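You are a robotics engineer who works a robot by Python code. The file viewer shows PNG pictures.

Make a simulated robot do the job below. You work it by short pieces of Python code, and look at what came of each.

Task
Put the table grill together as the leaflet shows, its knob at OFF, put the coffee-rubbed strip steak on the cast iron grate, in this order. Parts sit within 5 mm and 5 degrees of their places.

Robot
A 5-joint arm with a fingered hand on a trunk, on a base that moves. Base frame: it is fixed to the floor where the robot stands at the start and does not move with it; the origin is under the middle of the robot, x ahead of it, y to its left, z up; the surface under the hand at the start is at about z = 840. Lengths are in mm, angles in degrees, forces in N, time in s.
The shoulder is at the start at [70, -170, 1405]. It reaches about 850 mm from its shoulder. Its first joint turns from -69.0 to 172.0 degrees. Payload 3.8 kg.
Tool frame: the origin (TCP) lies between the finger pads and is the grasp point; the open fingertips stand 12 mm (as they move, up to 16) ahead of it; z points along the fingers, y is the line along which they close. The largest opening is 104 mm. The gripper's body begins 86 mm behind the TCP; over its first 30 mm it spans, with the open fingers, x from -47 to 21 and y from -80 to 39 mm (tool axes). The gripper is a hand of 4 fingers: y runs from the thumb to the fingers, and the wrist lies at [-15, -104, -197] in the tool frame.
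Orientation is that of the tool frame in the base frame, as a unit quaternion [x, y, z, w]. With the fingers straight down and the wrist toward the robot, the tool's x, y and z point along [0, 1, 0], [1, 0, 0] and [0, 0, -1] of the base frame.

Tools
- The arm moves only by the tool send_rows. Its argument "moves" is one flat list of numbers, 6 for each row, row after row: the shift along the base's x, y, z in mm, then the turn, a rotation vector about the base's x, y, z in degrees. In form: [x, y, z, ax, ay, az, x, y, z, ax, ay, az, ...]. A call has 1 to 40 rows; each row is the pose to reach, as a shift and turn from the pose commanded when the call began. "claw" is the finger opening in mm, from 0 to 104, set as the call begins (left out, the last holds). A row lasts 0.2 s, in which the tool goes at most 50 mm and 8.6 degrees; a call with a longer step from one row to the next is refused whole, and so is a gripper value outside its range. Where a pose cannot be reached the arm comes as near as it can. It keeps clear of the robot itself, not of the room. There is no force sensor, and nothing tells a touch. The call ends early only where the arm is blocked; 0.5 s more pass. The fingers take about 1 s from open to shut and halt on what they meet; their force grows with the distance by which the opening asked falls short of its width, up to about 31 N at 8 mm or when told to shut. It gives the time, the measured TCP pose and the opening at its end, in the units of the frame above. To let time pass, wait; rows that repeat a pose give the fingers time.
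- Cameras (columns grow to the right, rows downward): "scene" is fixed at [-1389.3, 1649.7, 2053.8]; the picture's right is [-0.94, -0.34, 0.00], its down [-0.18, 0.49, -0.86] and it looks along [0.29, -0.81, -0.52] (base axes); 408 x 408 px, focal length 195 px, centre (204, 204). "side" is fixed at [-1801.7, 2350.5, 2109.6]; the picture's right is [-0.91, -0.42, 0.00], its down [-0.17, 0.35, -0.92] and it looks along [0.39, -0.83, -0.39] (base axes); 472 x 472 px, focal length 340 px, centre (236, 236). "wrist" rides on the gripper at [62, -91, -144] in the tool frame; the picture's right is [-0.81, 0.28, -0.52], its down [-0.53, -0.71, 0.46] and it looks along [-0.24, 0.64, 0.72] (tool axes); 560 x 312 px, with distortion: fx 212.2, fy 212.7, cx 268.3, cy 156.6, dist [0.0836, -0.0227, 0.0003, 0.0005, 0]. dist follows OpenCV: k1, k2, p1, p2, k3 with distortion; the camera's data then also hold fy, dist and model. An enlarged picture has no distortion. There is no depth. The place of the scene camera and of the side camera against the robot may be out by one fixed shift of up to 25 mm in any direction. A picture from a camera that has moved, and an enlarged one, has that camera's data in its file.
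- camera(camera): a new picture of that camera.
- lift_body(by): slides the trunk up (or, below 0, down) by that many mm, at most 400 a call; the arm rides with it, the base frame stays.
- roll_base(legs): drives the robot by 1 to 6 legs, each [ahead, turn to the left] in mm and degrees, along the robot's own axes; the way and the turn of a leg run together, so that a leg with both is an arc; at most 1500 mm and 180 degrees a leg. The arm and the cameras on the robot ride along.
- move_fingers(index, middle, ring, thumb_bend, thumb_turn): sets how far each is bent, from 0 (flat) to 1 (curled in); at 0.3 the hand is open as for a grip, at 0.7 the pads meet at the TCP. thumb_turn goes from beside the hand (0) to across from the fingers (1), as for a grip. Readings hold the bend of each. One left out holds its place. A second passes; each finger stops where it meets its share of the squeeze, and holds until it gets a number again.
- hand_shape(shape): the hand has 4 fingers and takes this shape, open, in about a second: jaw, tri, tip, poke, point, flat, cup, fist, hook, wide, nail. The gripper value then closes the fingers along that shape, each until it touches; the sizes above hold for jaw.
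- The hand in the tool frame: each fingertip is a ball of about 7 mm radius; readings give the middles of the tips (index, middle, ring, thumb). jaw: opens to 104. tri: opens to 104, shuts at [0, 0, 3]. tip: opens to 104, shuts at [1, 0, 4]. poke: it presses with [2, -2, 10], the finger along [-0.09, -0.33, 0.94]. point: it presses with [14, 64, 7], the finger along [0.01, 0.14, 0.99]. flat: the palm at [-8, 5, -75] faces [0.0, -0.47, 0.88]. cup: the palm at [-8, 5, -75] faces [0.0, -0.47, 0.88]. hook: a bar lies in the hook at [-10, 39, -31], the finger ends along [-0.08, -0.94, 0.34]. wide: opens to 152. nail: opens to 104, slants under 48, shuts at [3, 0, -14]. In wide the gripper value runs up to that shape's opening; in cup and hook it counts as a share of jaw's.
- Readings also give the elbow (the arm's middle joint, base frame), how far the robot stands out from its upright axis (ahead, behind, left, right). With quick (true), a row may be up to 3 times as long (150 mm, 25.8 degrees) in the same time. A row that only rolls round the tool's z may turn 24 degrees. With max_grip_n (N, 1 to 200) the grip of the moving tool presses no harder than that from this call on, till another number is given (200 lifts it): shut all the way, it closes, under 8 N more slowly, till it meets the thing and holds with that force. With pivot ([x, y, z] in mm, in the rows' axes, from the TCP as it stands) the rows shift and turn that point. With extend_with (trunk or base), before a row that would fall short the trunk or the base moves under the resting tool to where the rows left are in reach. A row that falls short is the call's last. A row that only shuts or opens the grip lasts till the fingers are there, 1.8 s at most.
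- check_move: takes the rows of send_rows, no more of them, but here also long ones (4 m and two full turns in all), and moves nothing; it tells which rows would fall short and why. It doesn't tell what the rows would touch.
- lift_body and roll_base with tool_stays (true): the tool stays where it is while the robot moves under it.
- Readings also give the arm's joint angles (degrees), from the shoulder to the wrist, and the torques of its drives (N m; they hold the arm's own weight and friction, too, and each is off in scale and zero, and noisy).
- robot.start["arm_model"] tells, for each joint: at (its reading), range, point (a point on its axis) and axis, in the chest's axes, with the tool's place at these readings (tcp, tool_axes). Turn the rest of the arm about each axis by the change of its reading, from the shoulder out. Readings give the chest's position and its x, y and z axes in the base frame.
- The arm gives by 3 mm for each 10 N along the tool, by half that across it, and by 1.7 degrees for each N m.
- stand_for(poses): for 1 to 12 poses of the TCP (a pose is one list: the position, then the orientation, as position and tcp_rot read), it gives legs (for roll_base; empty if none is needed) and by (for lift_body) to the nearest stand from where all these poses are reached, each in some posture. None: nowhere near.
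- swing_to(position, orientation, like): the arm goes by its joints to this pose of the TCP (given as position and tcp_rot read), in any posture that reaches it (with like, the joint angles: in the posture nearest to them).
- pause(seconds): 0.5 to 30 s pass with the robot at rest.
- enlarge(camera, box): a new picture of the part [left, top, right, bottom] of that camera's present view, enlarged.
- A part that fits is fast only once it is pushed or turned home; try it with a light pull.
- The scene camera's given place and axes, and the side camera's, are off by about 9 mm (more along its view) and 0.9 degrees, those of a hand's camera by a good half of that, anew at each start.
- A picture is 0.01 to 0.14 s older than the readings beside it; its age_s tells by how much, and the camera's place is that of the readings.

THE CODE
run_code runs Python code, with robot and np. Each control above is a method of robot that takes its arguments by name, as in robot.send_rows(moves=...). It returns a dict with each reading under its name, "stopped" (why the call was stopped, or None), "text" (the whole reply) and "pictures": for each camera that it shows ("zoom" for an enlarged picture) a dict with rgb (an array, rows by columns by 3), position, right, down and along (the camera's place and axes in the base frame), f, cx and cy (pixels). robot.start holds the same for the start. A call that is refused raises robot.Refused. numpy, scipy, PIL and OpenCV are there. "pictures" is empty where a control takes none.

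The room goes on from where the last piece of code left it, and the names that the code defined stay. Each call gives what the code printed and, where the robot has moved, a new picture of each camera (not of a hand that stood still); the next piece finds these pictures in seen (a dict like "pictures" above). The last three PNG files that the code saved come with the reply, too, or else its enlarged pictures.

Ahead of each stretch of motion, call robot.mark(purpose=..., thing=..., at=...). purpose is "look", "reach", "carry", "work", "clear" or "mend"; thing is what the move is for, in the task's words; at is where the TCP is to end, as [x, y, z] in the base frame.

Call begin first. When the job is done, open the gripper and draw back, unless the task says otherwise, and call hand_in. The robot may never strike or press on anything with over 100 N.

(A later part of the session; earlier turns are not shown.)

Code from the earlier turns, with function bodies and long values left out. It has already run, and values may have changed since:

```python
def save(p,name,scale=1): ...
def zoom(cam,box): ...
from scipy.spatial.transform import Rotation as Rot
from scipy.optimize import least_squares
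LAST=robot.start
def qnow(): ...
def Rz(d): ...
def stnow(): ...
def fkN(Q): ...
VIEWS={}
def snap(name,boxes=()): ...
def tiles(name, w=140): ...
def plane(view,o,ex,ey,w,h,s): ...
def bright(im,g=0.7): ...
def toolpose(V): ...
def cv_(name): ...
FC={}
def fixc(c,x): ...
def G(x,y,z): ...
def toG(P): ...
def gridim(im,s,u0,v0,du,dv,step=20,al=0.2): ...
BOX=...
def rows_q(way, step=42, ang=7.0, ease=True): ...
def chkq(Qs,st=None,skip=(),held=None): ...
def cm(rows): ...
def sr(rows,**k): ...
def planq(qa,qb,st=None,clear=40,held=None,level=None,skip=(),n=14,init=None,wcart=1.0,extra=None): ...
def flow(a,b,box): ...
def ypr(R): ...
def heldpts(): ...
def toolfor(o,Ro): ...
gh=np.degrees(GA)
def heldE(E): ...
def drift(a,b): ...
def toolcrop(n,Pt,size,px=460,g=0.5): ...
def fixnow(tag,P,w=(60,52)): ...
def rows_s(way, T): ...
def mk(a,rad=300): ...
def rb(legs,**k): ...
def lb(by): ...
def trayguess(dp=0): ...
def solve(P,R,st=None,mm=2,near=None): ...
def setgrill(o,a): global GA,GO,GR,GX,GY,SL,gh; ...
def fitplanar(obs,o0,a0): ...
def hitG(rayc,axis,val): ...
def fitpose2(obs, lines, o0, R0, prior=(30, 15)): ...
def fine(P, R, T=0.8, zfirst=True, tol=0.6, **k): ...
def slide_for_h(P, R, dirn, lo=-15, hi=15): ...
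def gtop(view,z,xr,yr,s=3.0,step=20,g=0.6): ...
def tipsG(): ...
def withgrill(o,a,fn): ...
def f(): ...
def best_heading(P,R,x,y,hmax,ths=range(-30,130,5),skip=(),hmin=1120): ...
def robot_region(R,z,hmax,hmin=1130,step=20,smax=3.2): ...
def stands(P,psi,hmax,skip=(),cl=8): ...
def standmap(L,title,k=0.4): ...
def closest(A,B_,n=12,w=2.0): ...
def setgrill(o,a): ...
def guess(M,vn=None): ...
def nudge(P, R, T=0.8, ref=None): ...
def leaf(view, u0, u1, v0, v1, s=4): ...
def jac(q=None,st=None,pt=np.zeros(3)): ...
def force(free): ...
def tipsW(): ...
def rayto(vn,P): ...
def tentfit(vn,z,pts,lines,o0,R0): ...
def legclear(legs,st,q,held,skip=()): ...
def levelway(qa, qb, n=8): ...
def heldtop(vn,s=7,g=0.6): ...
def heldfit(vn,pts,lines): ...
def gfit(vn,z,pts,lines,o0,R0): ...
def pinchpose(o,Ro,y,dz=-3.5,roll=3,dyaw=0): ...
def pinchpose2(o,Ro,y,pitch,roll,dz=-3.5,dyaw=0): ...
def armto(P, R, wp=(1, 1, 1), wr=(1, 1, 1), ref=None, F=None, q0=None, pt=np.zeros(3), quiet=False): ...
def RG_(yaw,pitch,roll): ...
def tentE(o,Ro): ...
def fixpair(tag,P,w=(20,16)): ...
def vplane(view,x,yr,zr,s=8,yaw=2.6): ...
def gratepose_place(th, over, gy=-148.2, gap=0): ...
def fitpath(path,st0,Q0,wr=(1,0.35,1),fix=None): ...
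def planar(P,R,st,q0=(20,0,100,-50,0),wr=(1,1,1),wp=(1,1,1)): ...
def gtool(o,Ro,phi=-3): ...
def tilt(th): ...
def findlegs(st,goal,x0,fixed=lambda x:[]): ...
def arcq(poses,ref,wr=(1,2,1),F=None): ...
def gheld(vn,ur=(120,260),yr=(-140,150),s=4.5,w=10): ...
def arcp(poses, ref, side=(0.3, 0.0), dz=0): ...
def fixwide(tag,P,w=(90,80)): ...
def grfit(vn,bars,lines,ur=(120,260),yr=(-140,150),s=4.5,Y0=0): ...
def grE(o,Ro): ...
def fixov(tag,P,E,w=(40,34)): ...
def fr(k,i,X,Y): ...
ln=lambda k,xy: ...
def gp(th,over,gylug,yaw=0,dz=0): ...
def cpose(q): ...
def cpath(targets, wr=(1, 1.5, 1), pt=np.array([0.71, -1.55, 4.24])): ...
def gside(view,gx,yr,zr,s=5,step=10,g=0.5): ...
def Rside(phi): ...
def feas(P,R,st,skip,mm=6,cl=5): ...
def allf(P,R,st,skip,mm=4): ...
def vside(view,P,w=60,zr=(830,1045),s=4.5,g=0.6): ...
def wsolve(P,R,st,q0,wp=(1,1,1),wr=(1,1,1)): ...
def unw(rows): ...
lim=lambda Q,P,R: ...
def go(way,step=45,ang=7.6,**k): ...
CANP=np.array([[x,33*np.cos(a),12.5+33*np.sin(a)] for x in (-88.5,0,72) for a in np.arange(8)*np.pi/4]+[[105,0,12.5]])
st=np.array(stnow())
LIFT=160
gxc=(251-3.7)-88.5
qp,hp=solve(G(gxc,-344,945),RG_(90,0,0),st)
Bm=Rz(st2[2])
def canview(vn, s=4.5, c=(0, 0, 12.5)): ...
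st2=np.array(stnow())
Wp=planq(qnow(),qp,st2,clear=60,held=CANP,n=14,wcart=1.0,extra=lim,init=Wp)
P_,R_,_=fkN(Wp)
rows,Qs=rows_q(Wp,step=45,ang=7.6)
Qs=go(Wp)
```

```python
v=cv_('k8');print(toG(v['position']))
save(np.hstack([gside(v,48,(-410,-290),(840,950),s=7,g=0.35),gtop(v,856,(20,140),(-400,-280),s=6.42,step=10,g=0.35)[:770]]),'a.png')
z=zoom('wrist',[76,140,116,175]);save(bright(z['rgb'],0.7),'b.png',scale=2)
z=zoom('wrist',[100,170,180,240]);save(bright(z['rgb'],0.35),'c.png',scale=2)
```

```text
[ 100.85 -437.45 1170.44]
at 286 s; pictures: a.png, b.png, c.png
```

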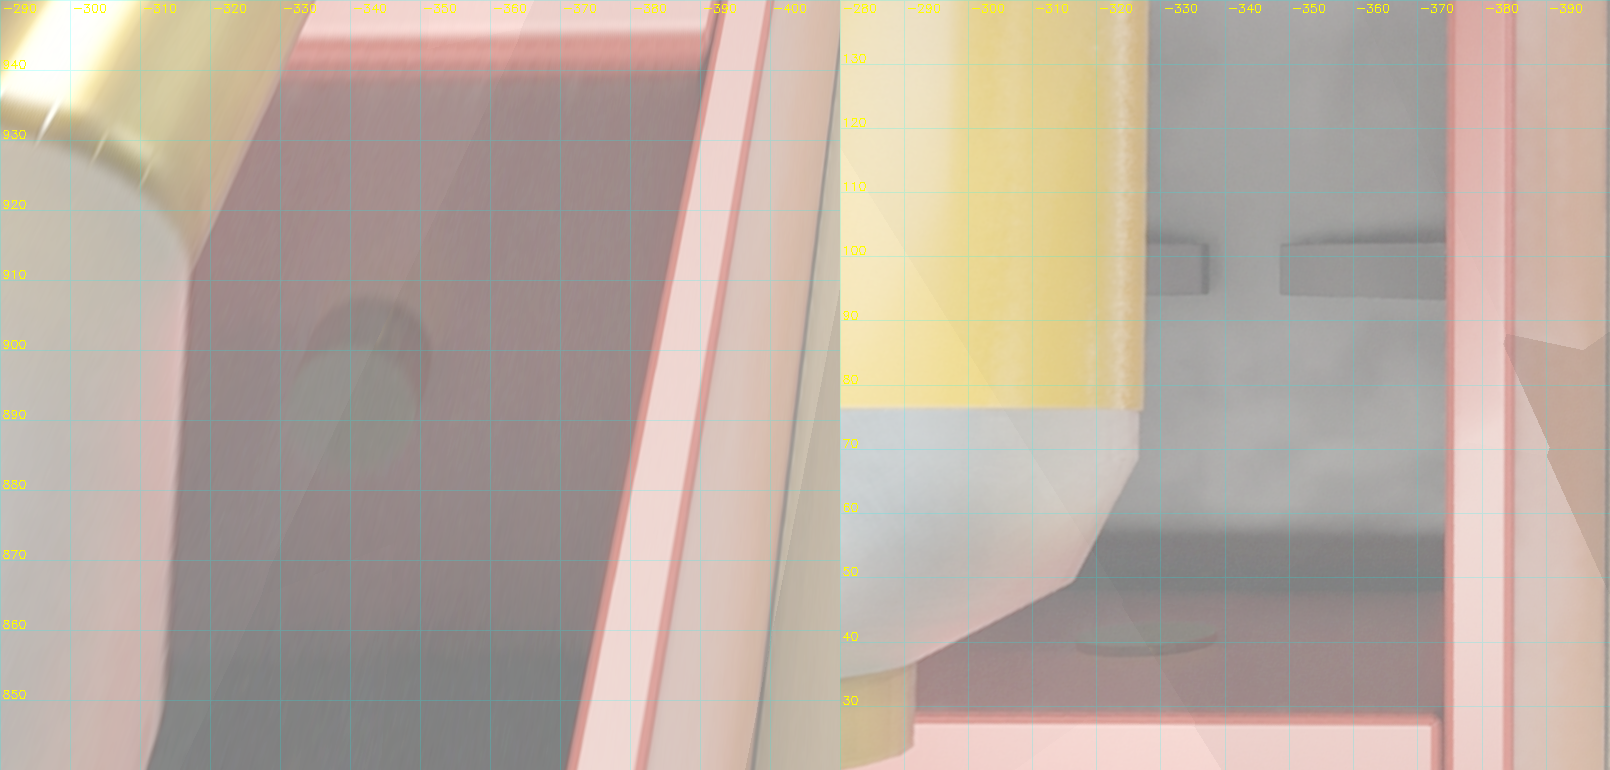

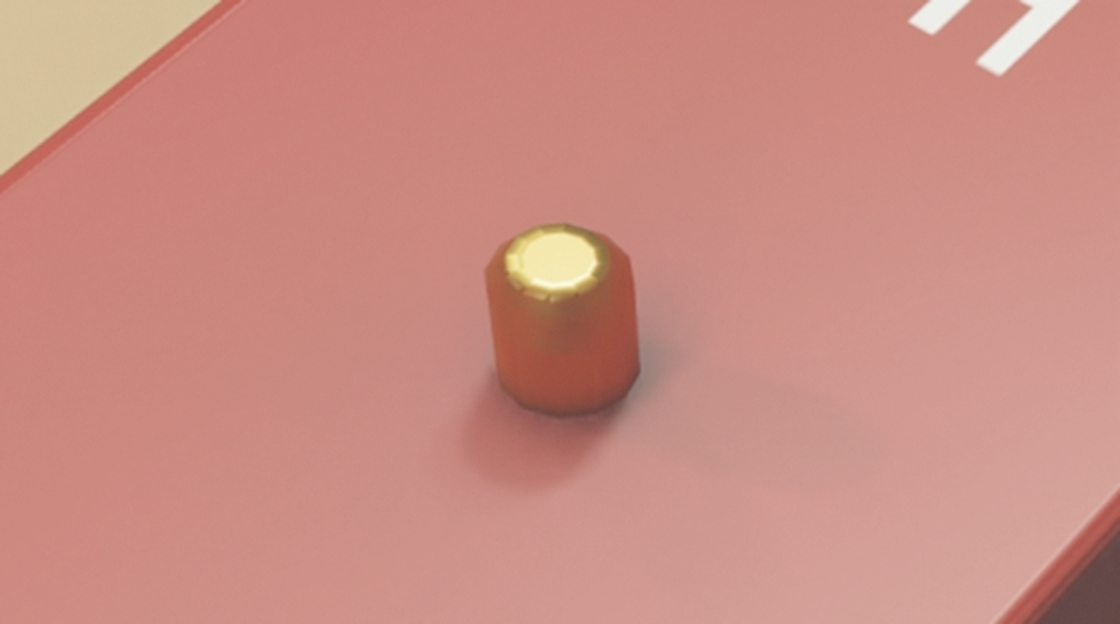

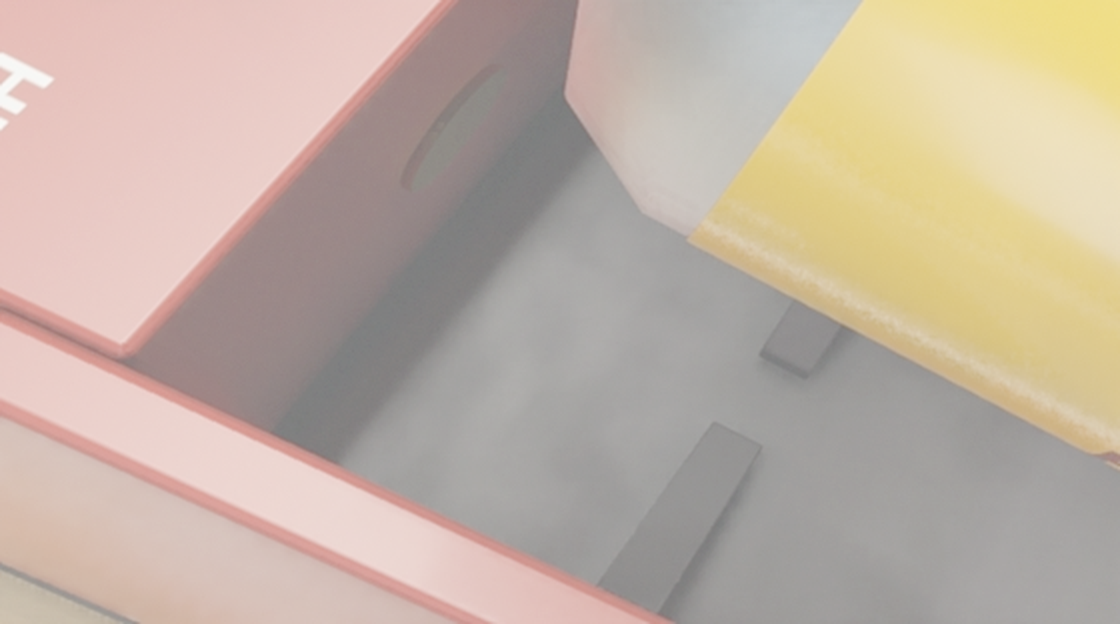

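```python
def canray(vn,X,Y,s=4.5,c=(0,0,12.5)):
    v=cv_(vn);p,R=toolpose(VIEWS[vn]);o=p+R@np.array(c,float);d=o-v['position'];d-=R[:,0]*(d@R[:,0]);d/=np.linalg.norm(d);rt=np.cross(d,R[:,0])
    return rayto(vn,o+R[:,0]*(120-Y/s)+rt*(X/s-50))
def canfit(vn,sil,rings):
    p,R=toolpose(VIEWS[vn]);SR=[canray(vn,*a) for a in sil];RR=[(canray(vn,X,Y),h,r) for X,Y,h,r in rings]
    def ax(x):
        d=R@np.array([1,x[3]/100,x[4]/100]);return p+R@x[:3],d/np.linalg.norm(d)
    def f(x):
        b,d=ax(x);out=[]
        for c,e in SR:
            n=np.cross(d,e);out.append(abs((c-b)@n)/np.linalg.norm(n)-33)
        for (c,e),h,r in RR:
            m=c-b;mp=m-d*(m@d);ep=e-d*(e@d);A=ep@ep;B=mp@ep;t=(-B-np.sqrt(max(B*B-A*(mp@mp-r*r),0)))/A;out.append((m+t*e)@d-h)
        return out
    s=least_squares(f,[-88.5,0,12.5,0,0]);b,d=ax(s.x)
    print('res',np.round(s.fun,1),'in tool: bottom',s.x[:3].round(1),'mid',(R.T@(b+d*88.5-p)).round(1),'tilt y,z',np.degrees(s.x[3:]/100).round(1))
    print(' G: bottom',toG(b).round(1),'nozzle',toG(b+d*193.5).round(1));return s.x[:3],R.T@d
canfit('k6',[(71.5,230),(71.5,520),(71,720),(377,230),(376.5,420),(375.5,585)],[(223,63,193.5,3),(223,84,187.5,16),(223,212,160,33)])
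CB,CD=canfit('k8',[(70.5,230),(66.5,520),(64,720),(380,230),(373.5,420),(367,585)],[(228,58,193.5,3),(228,84,187.5,16),(226,222.5,160,33)])
p,R=toolpose(VIEWS['k8']);print(toG(p),ypr(Rz(-gh)@R@RG_(90,0,0).T@Rz(gh)))
def canE(b,d,n=24):
    e1=np.cross(d,[0.3,0.5,1]);e1/=np.linalg.norm(e1);e2=np.cross(d,e1);E=[]
    for h,r in ((0,33),(160,33),(187.5,16),(193.5,3)):
        P=[b+d*h+r*(np.cos(a)*e1+np.sin(a)*e2) for a in np.linspace(0,2*np.pi,n+1)];E+=list(zip(P[:-1],P[1:]))
    return E
bayE=[(G(a,b,940),G(c,d,940)) for a,b,c,d in [(49,-296,251,-296),(49,-391,251,-391),(49,-296,49,-391),(251,-296,251,-391)]]
save(fixov('k8b',G(150,-344,990),canE(p+R@CB,R@CD)+bayE,w=(34,28)),'a.png')
```

```text
res [-0.  -0.   0.1 -0.1  0.1  0.1  0.5 -0.7  0.2] in tool: bottom [-89.5  -0.5  12.8] mid [-1.  -1.  11.4] tilt y,z [-0.3 -0.9]
 G: bottom [ 488.1 -737.2  840.7] nozzle [ 487.5 -737.2 1034.2]
res [-0.1  0.   0.1 -0.2  0.1  0.1  0.5 -0.7  0.2] in tool: bottom [-88.9   0.1  20.7] mid [-0.7 -1.4 13.5] tilt y,z [-1.  -4.7]
 G: bottom [ 247.4 -343.5  996.7] nozzle [  54.6 -346.7 1013.5]
[ 158.6  -343.56 1017.9 ] [-0.02  0.3   0.15]
at 286 s; pictures: a.png
```

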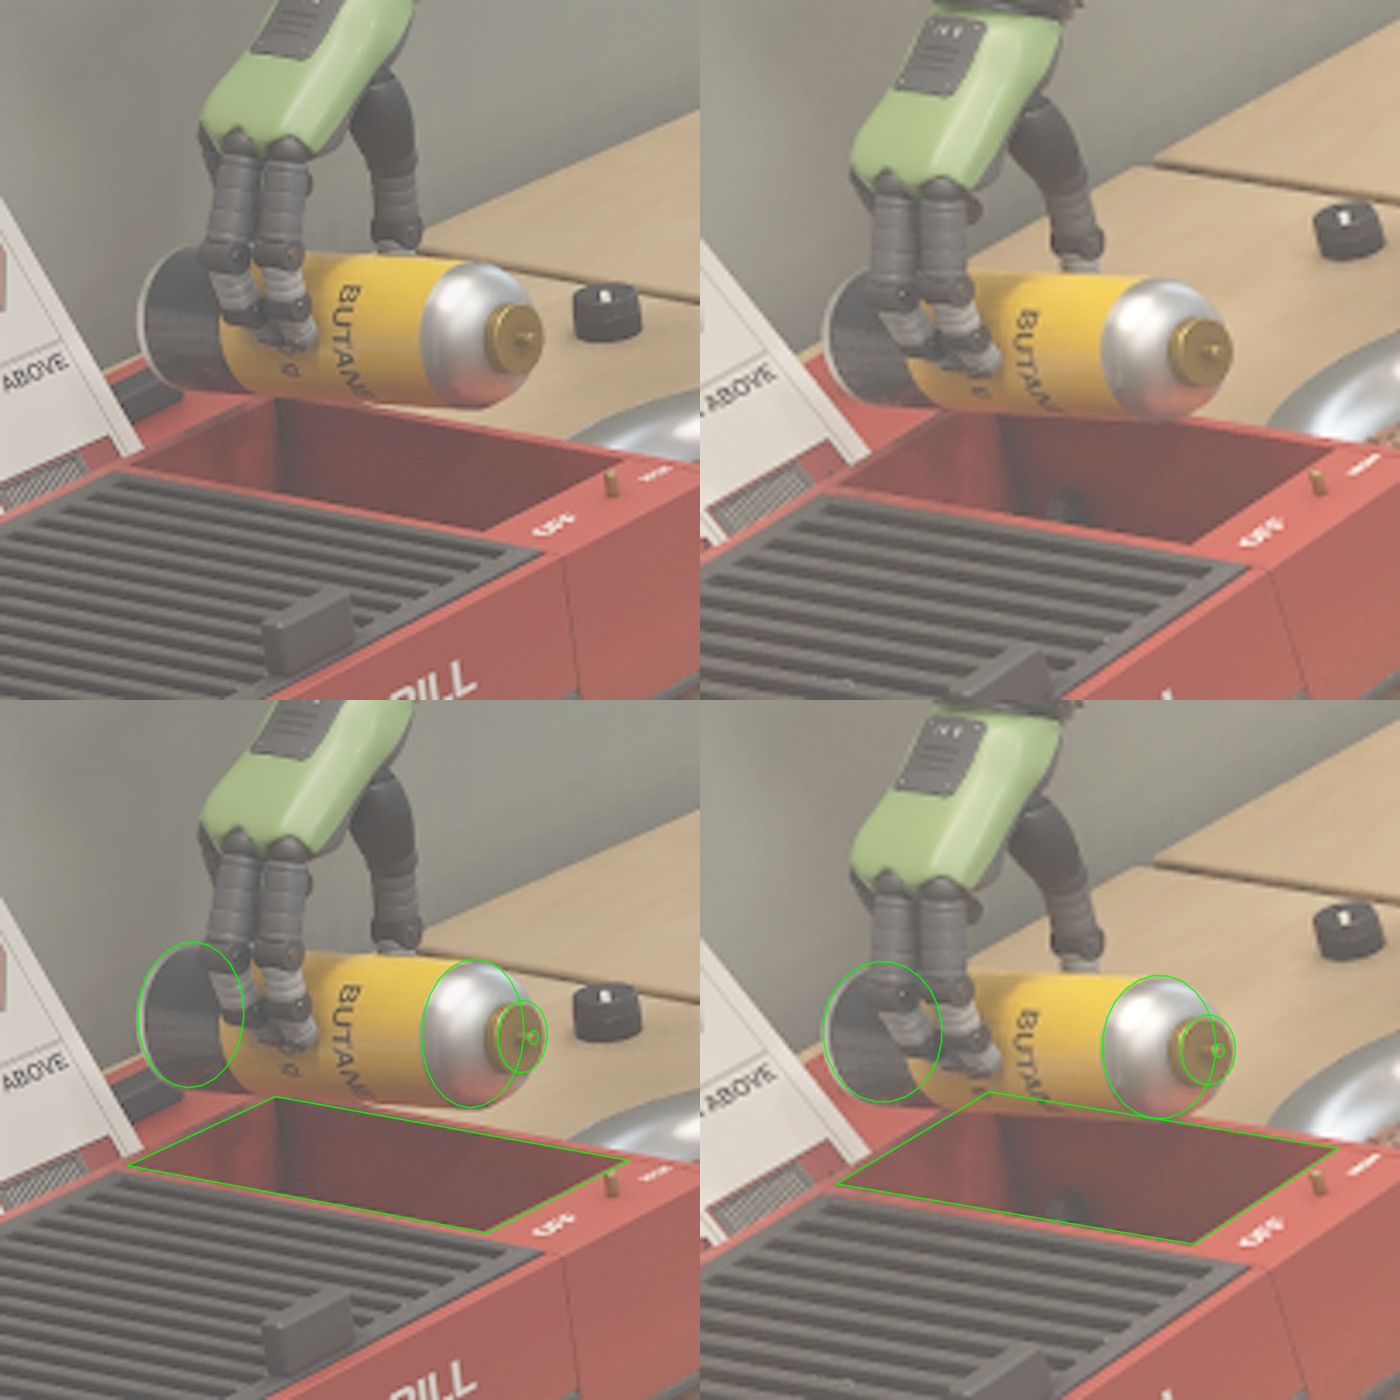

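```python
fixnow('k8c',[G(160,-344,1040)],(20,16))
p,R=toolpose(VIEWS['k8'])
def tside(view,x,yr=(-75,75),zr=(-90,30),s=4.6,g=0.5):
    return gridim(bright(plane(view,p+R@[x,yr[1],zr[0]],-R[:,1],R[:,2],yr[1]-yr[0],zr[1]-zr[0],s),g),s,yr[1],zr[0],-1,1,10)
S=fixc(VIEWS['Sk8c']['tiles'][0],FC['side']);C=fixc(VIEWS['Ck8c']['tiles'][0],FC['scene'])
save(np.vstack([np.hstack([tside(S,17),tside(C,17)]),np.hstack([tside(cv_('k8'),17),tside(cv_('k8'),9)])]),'a.png')
print(LAST['bend'])
```

```text
[0.48, 0.48, 1.0, 0.49, 1.0]
at 286 s; pictures: a.png
```

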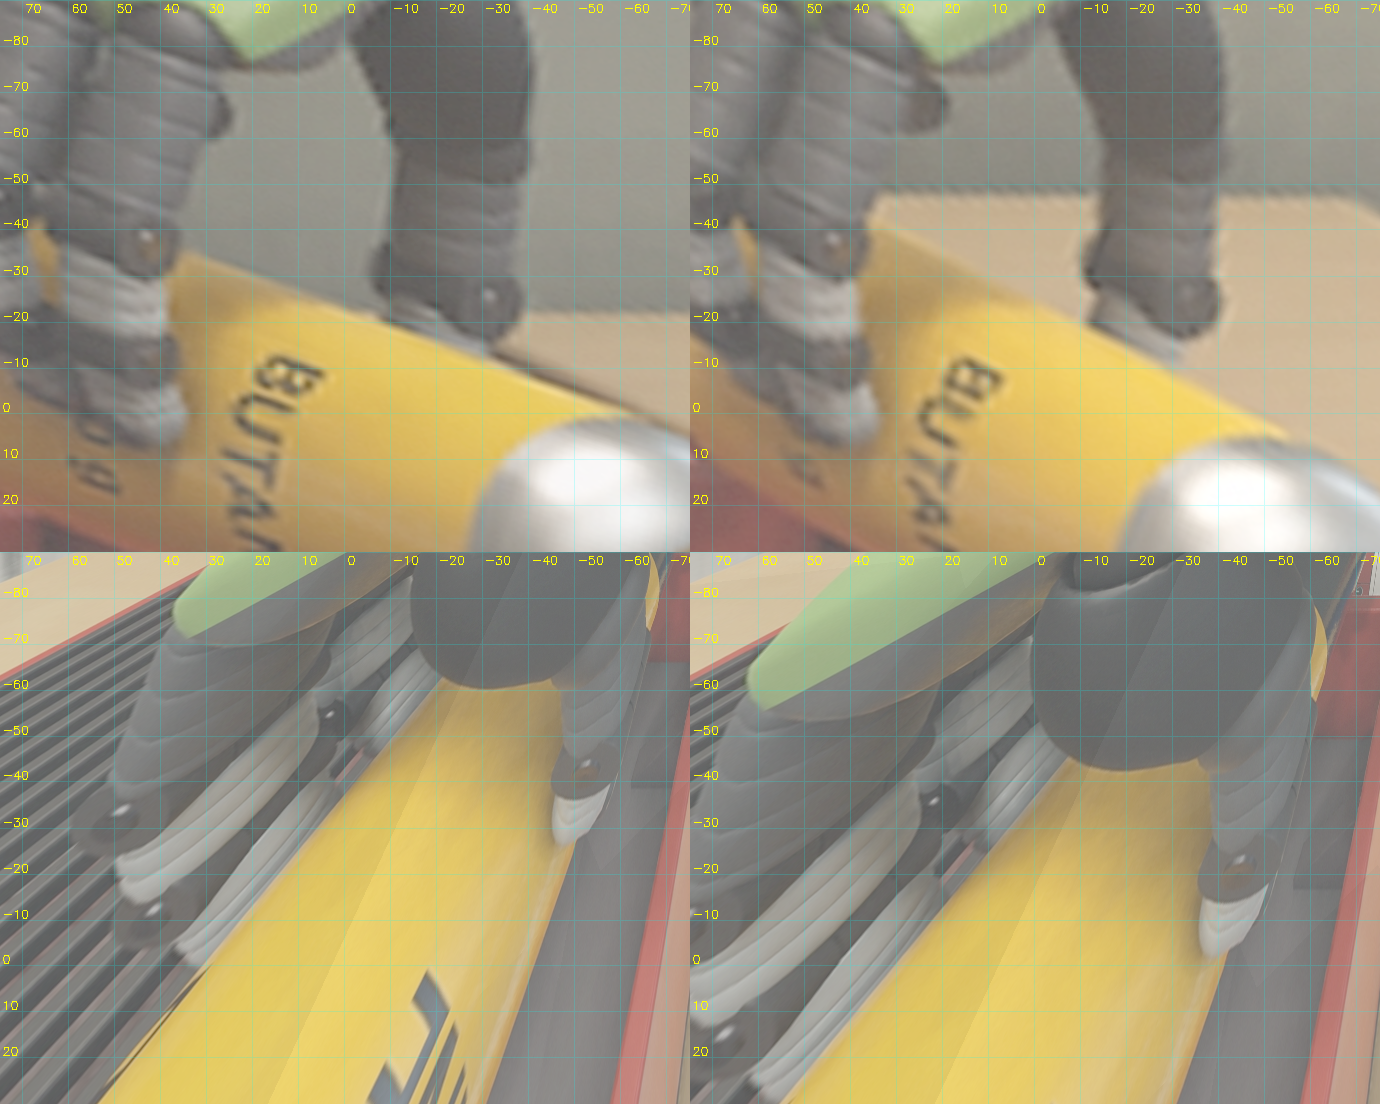

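```python
def cantool(nozgx,gy,z,CB,CD,up=0):
    # tool pose that lays the can along -GX (valve 'up' degrees high), hand upright; z: height of the TCP
    R0_=RG_(90,0,0);dt=-GX*np.cos(np.radians(up))+np.array([0,0,np.sin(np.radians(up))]);d0=R0_@CD
    ax_=np.cross(d0,dt);Rt=Rot.from_rotvec(ax_/np.linalg.norm(ax_)*np.arcsin(np.linalg.norm(ax_))).as_matrix()@R0_
    N=G(nozgx,gy,0);P=N-Rt@(CB+CD*193.5);P[2]=z;return P,Rt
ref=toolpose(VIEWS['k8'])
P,Rt=cantool(52.6,-345.3,965,CB,CD,up=-0.3);print(toG(P))
q,dh=nudge(P,Rt,ref=ref);print(dh)
rows,Qs=rows_s([qnow(),q],0.8);print(rows.round(1))
robot.mark(purpose="carry",thing="butane can",at=[463,160,940])
sr(rows);lb(dh);print(LAST['fingertips'])
snap('k9');tiles('k9')
save(np.hstack([canview('k8'),canview('k9')]),'a.png')
save(gtop(cv_('k9'),940,(-20,280),(-430,-250),s=4,step=10),'b.png')
save(fixpair('k9',G(150,-344,960),w=(34,28)),'c.png')
```

```text
[ 155.76 -343.86  965.  ]
q [-54.9 106.5  89.9  -6.1 106.3] tool z will change by -7.5
-45.437072199768636
[[-0.4  0.1 -1.3  0.  -0.8 -0.2]
 [-1.4  0.1 -3.9  0.  -2.7 -0.5]
 [-2.3 -0.1 -6.3  0.  -4.5 -0.8]
 [-2.8 -0.3 -7.2  0.1 -5.3 -0.9]]
{'stopped': None, 'time_s': 286.8, 'position': [461.8, 160.7, 1010.1], 'width': 55.1, 'joint angles': [-55.1, 106.7, 0.0, 89.8, 0.0, -6.2, 106.5], 'robot x, y, heading': [-36.3, -320.4, 94.6], 'chest position': [-33.3, -321.4, 1404.4], 'joint torques': [9.51, 7.69, 1.42, -2.06, -0.16, -0.56, 0.06]}
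{'stopped': None, 'time_s': 288.0, 'position': [462.9, 160.0, 965.7], 'width': 54.9, 'joint angles': [-55.3, 106.9, 0.0, 89.7, 0.0, -6.2, 106.7], 'robot x, y, heading': [-36.3, -320.4, 94.6], 'chest position': [-34.4, -321.9, 1359.0], 'joint torques': [9.72, 6.97, 1.45, -1.54, -0.17, -0.64, -0.04]}
[[8.3, 34.9, 4.1], [-7.9, 35.0, 3.3], [-24.9, -4.4, -64.9], [-0.1, -35.2, 3.0]]
at 288 s; pictures: scene, wrist, side, a.png, b.png, c.png
```

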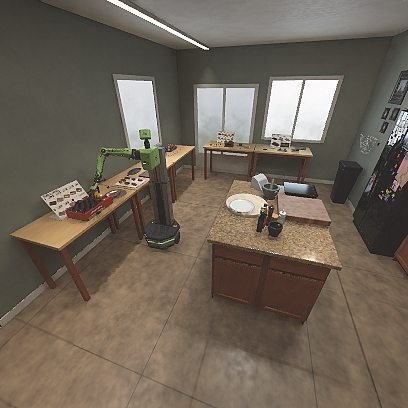

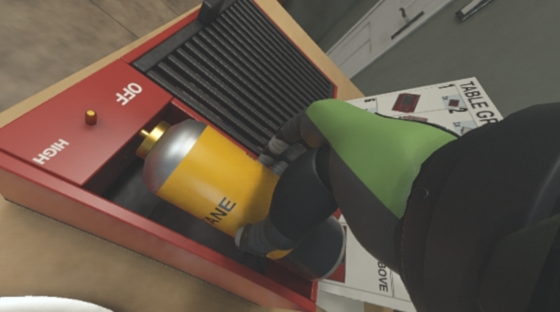

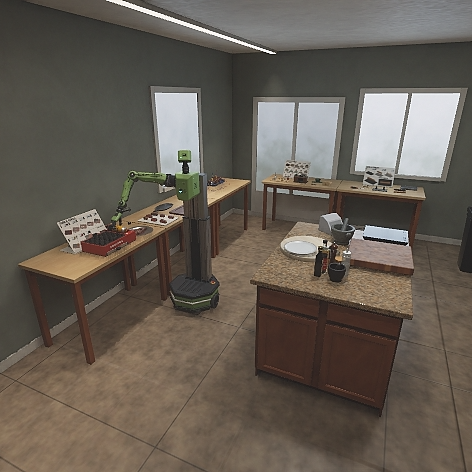

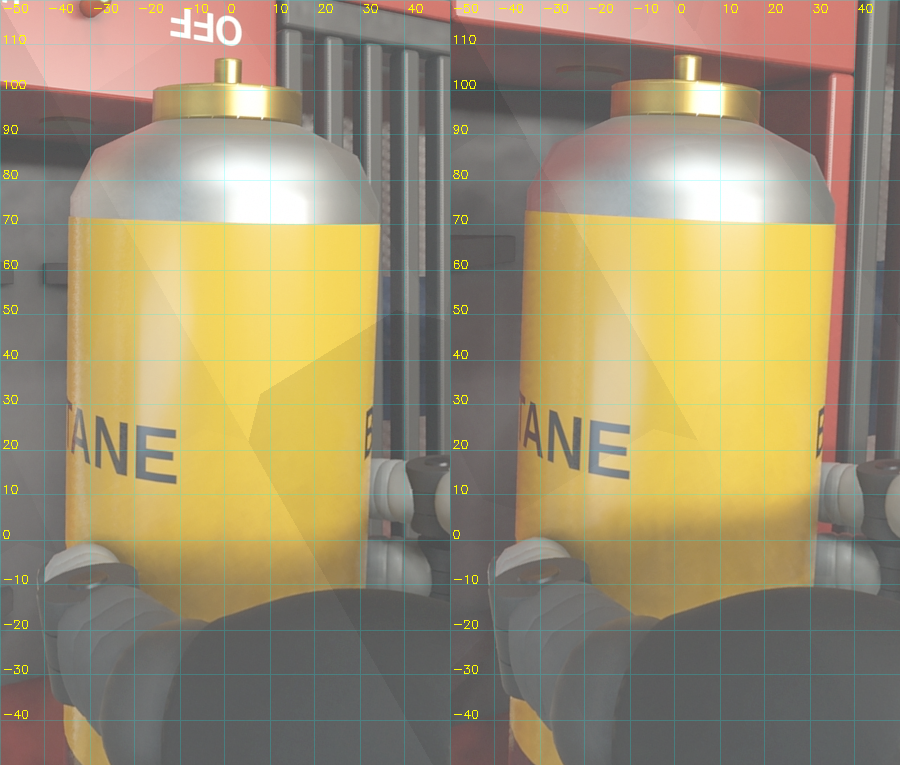

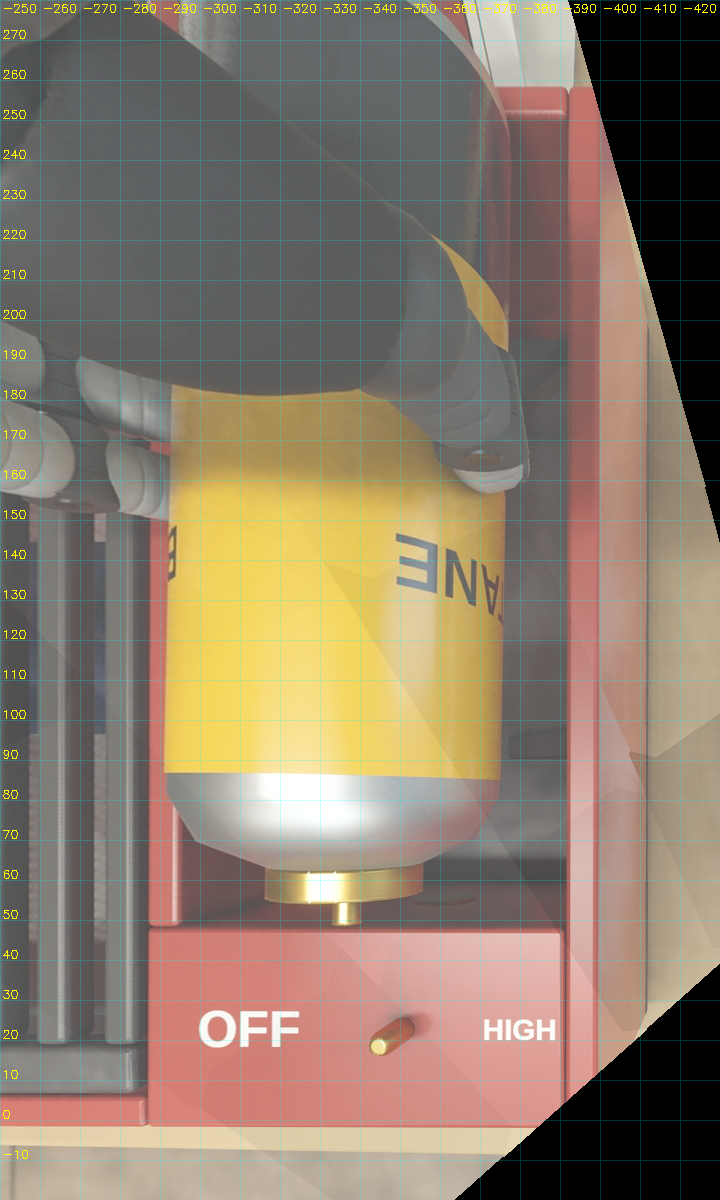

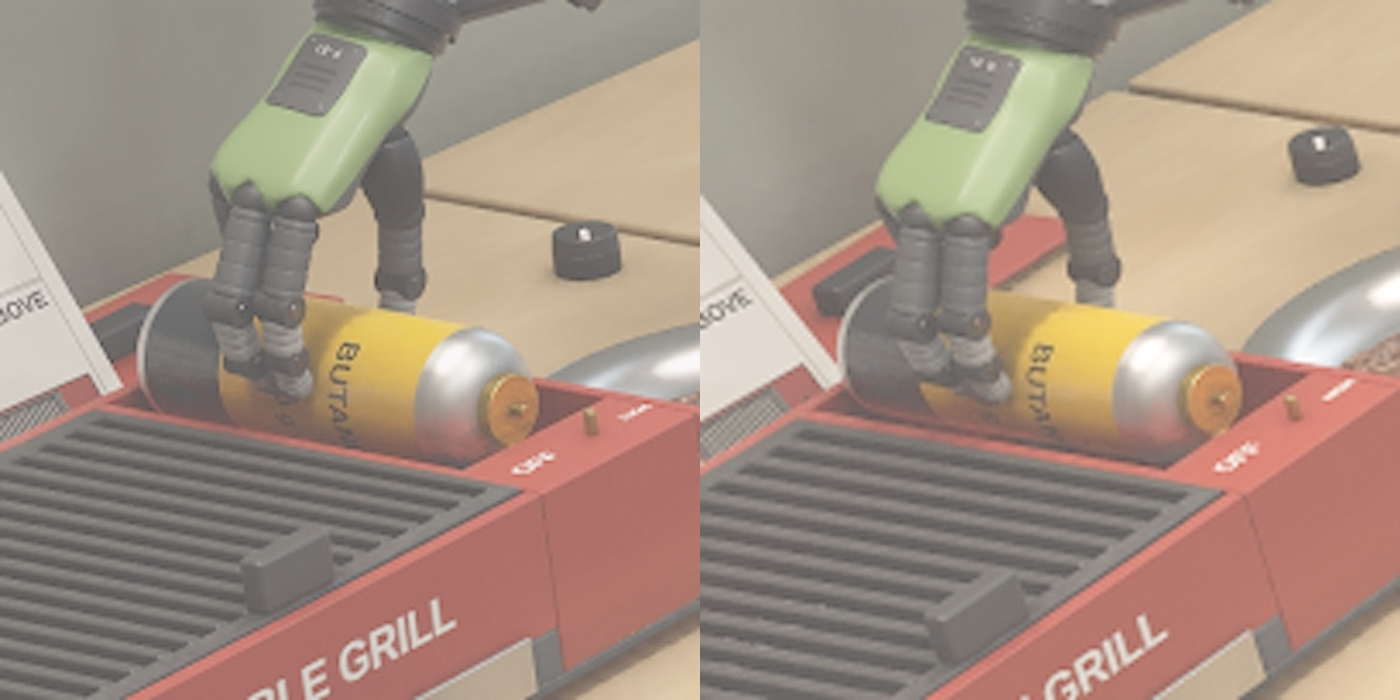

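```python
CB,CD=canfit('k9',[(76,230),(67.5,520),(60,720),(385,230),(376,420),(365,585)],[(238,55,193.5,3),(236,80,187.5,16),(230,220,160,33)])
ref=toolpose(VIEWS['k9']);print(toG(ref[0]))
P,Rt=cantool(52.6,-344.3,939.5,CB,CD,up=0);print(toG(P))
qa=armto((ref[0]+P)/2,Rt,(3,3,2),(0.5,2,1),ref=ref);qb=armto(P,Rt,(3,3,2),(0.5,2,1),ref=ref)
print(nudge(P,Rt,ref=ref))
```

```text
res [-0.1 -0.1  0.2 -0.3  0.2  0.1  0.5 -0.5  0.1] in tool: bottom [-88.   -1.   22.5] mid [ 0.1 -1.3 13.9] tilt y,z [-0.2 -5.5]
 G: bottom [ 245.5 -346.7  951.7] nozzle [  52.1 -343.9  952.8]
[ 155.92 -344.07  966.06]
[ 156.36 -343.    939.5 ]
q [-62.5 114.9  85.8  -2.9 114.6] err [-0.  -0.   0.2 -6.2 -0.3 -0.9]
q [-68.  120.3  82.   -0.1 120.7] err [ -0.   -0.1   0.2 -10.6  -0.6  -1.7]
q [-55.  106.7  89.6  -5.9 105.6] tool z will change by 1.3
(array([-54.96, 106.75,  89.59,  -5.85, 105.64]), np.float64(-27.882795802494))
at 288 s; pictures: none, as the robot has not moved
```

```python
robot.mark(purpose="carry",thing="butane can",at=[463,160,939])
lb(-26.5);print(LAST['fingertips'])
snap('l0');tiles('l0');print(toG(toolpose(VIEWS['l0'])[0]))
save(np.hstack([canview('k9'),canview('l0')]),'a.png')
save(gtop(cv_('l0'),940,(-20,280),(-430,-250),s=4,step=10),'b.png')
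save(fixpair('l0',G(150,-344,950),w=(30,25)),'c.png')
```

```text
{'stopped': None, 'time_s': 289.0, 'position': [461.4, 159.2, 939.3], 'width': 53.3, 'joint angles': [-54.9, 106.5, 0.0, 90.0, 0.0, -6.4, 106.3], 'robot x, y, heading': [-36.3, -320.4, 94.6], 'chest position': [-33.8, -321.1, 1333.5], 'joint torques': [9.51, 7.6, 1.35, -1.66, -0.15, -0.52, -0.05]}
[[9.2, 34.9, 3.5], [-7.9, 35.0, 3.3], [-24.9, -4.4, -64.9], [-0.6, -36.8, 2.7]]
[ 155.88 -344.69  938.87]
at 289 s; pictures: scene, wrist, side, a.png, b.png, c.png
```

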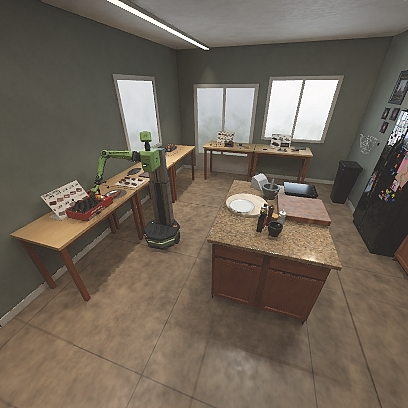

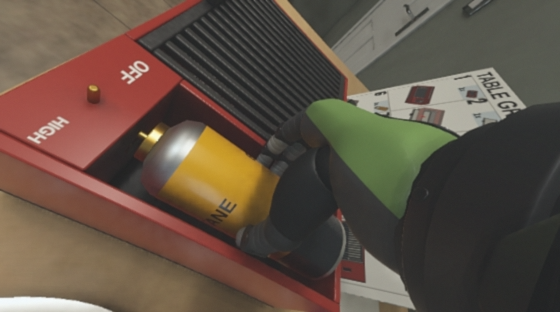

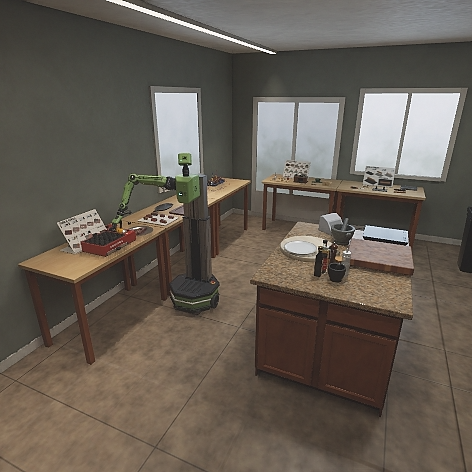

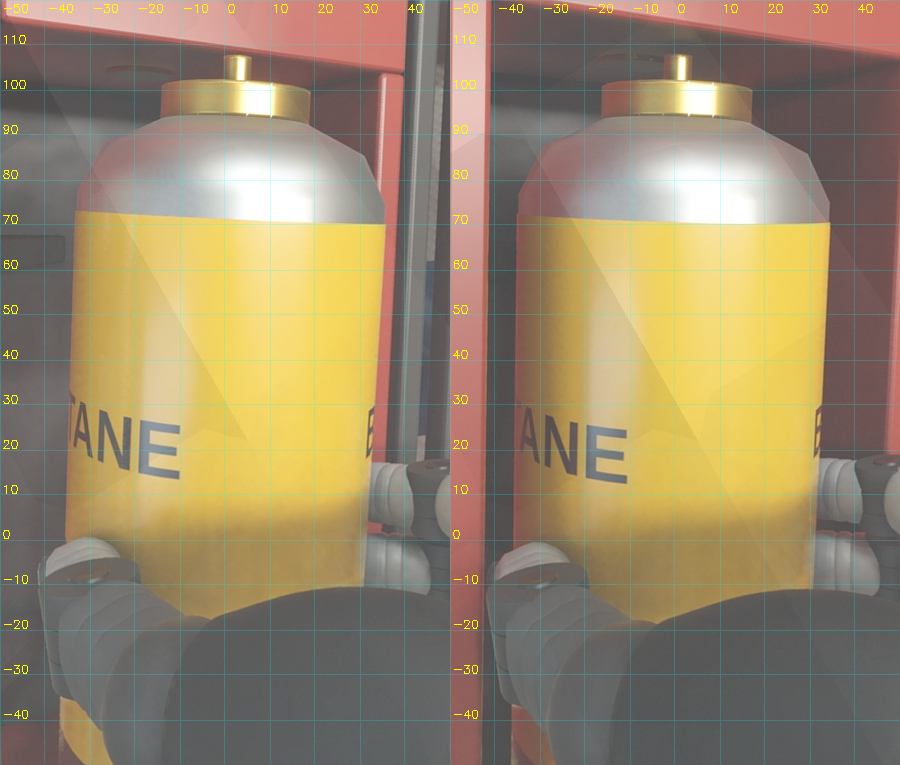

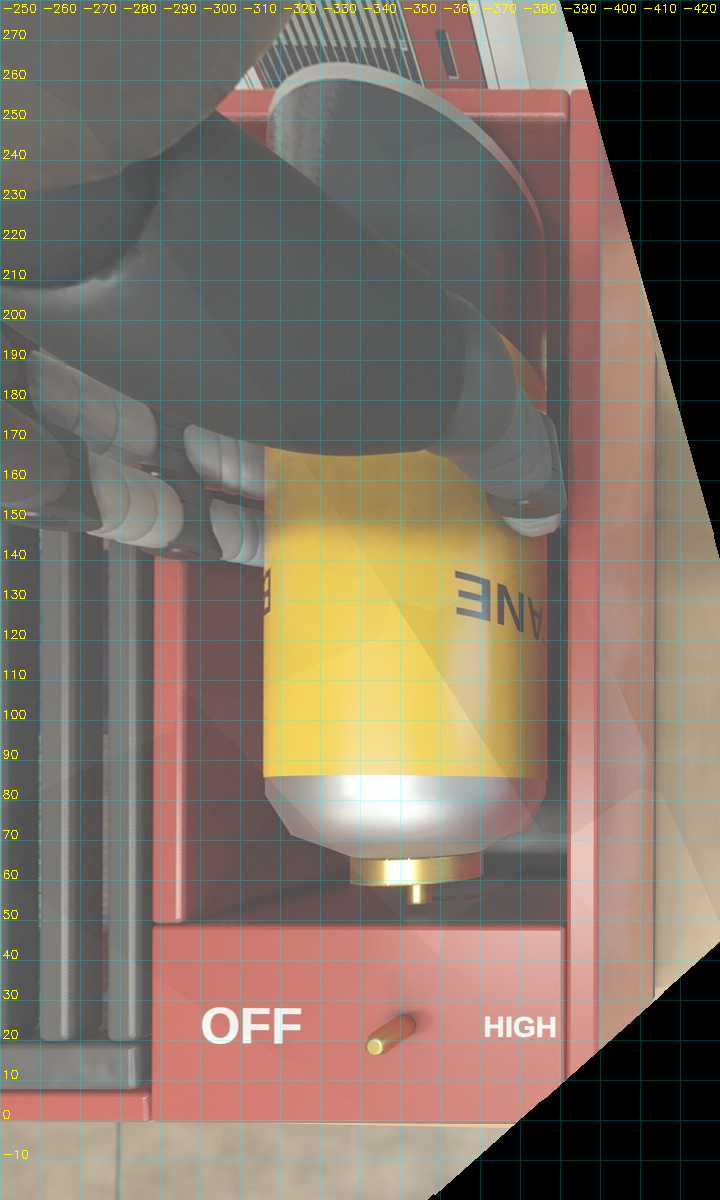

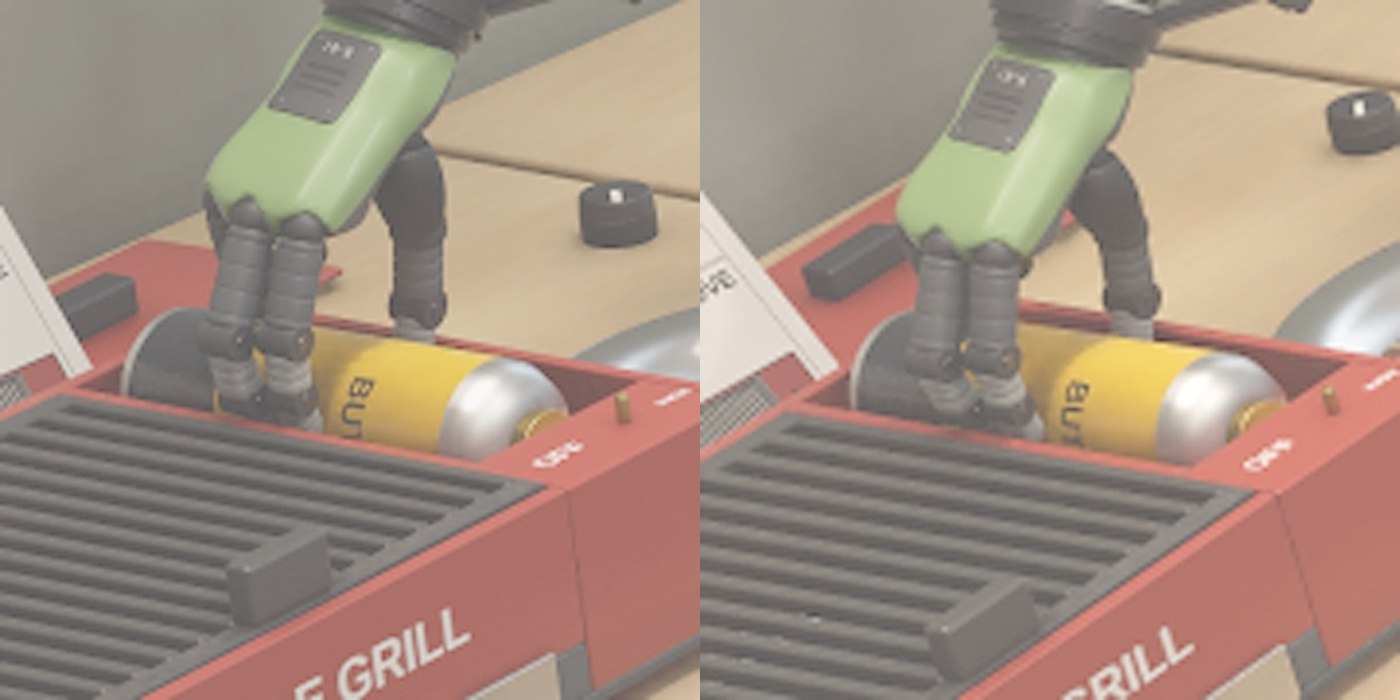

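```python
robot.mark(purpose="clear",thing="butane can",at=[462,160,939])
sr([0]*6,claw=60);print(LAST['fingertips'])
snap('l1');tiles('l1')
save(np.hstack([gtop(cv_('l1'),940,(-20,280),(-430,-250),s=3.6,step=10),gtop(cv_('l1'),898.5,(-20,280),(-430,-250),s=3.6,step=10)]),'b.png')
save(fixpair('l1',G(150,-344,950),w=(30,25)),'c.png')
```

```text
{'stopped': None, 'time_s': 290.1, 'position': [461.1, 159.2, 939.2], 'width': 58.2, 'joint angles': [-55.1, 106.9, 0.0, 89.9, 0.0, -6.4, 106.6], 'robot x, y, heading': [-36.3, -320.4, 94.6], 'chest position': [-34.5, -321.9, 1331.0], 'joint torques': [8.51, 6.77, 1.47, -1.22, -0.15, -0.48, -0.04]}
[[9.4, 37.4, 4.0], [-7.9, 35.0, 3.3], [-24.9, -4.4, -64.9], [-1.2, -38.4, 3.3]]
at 290 s; pictures: scene, wrist, side, b.png, c.png
```

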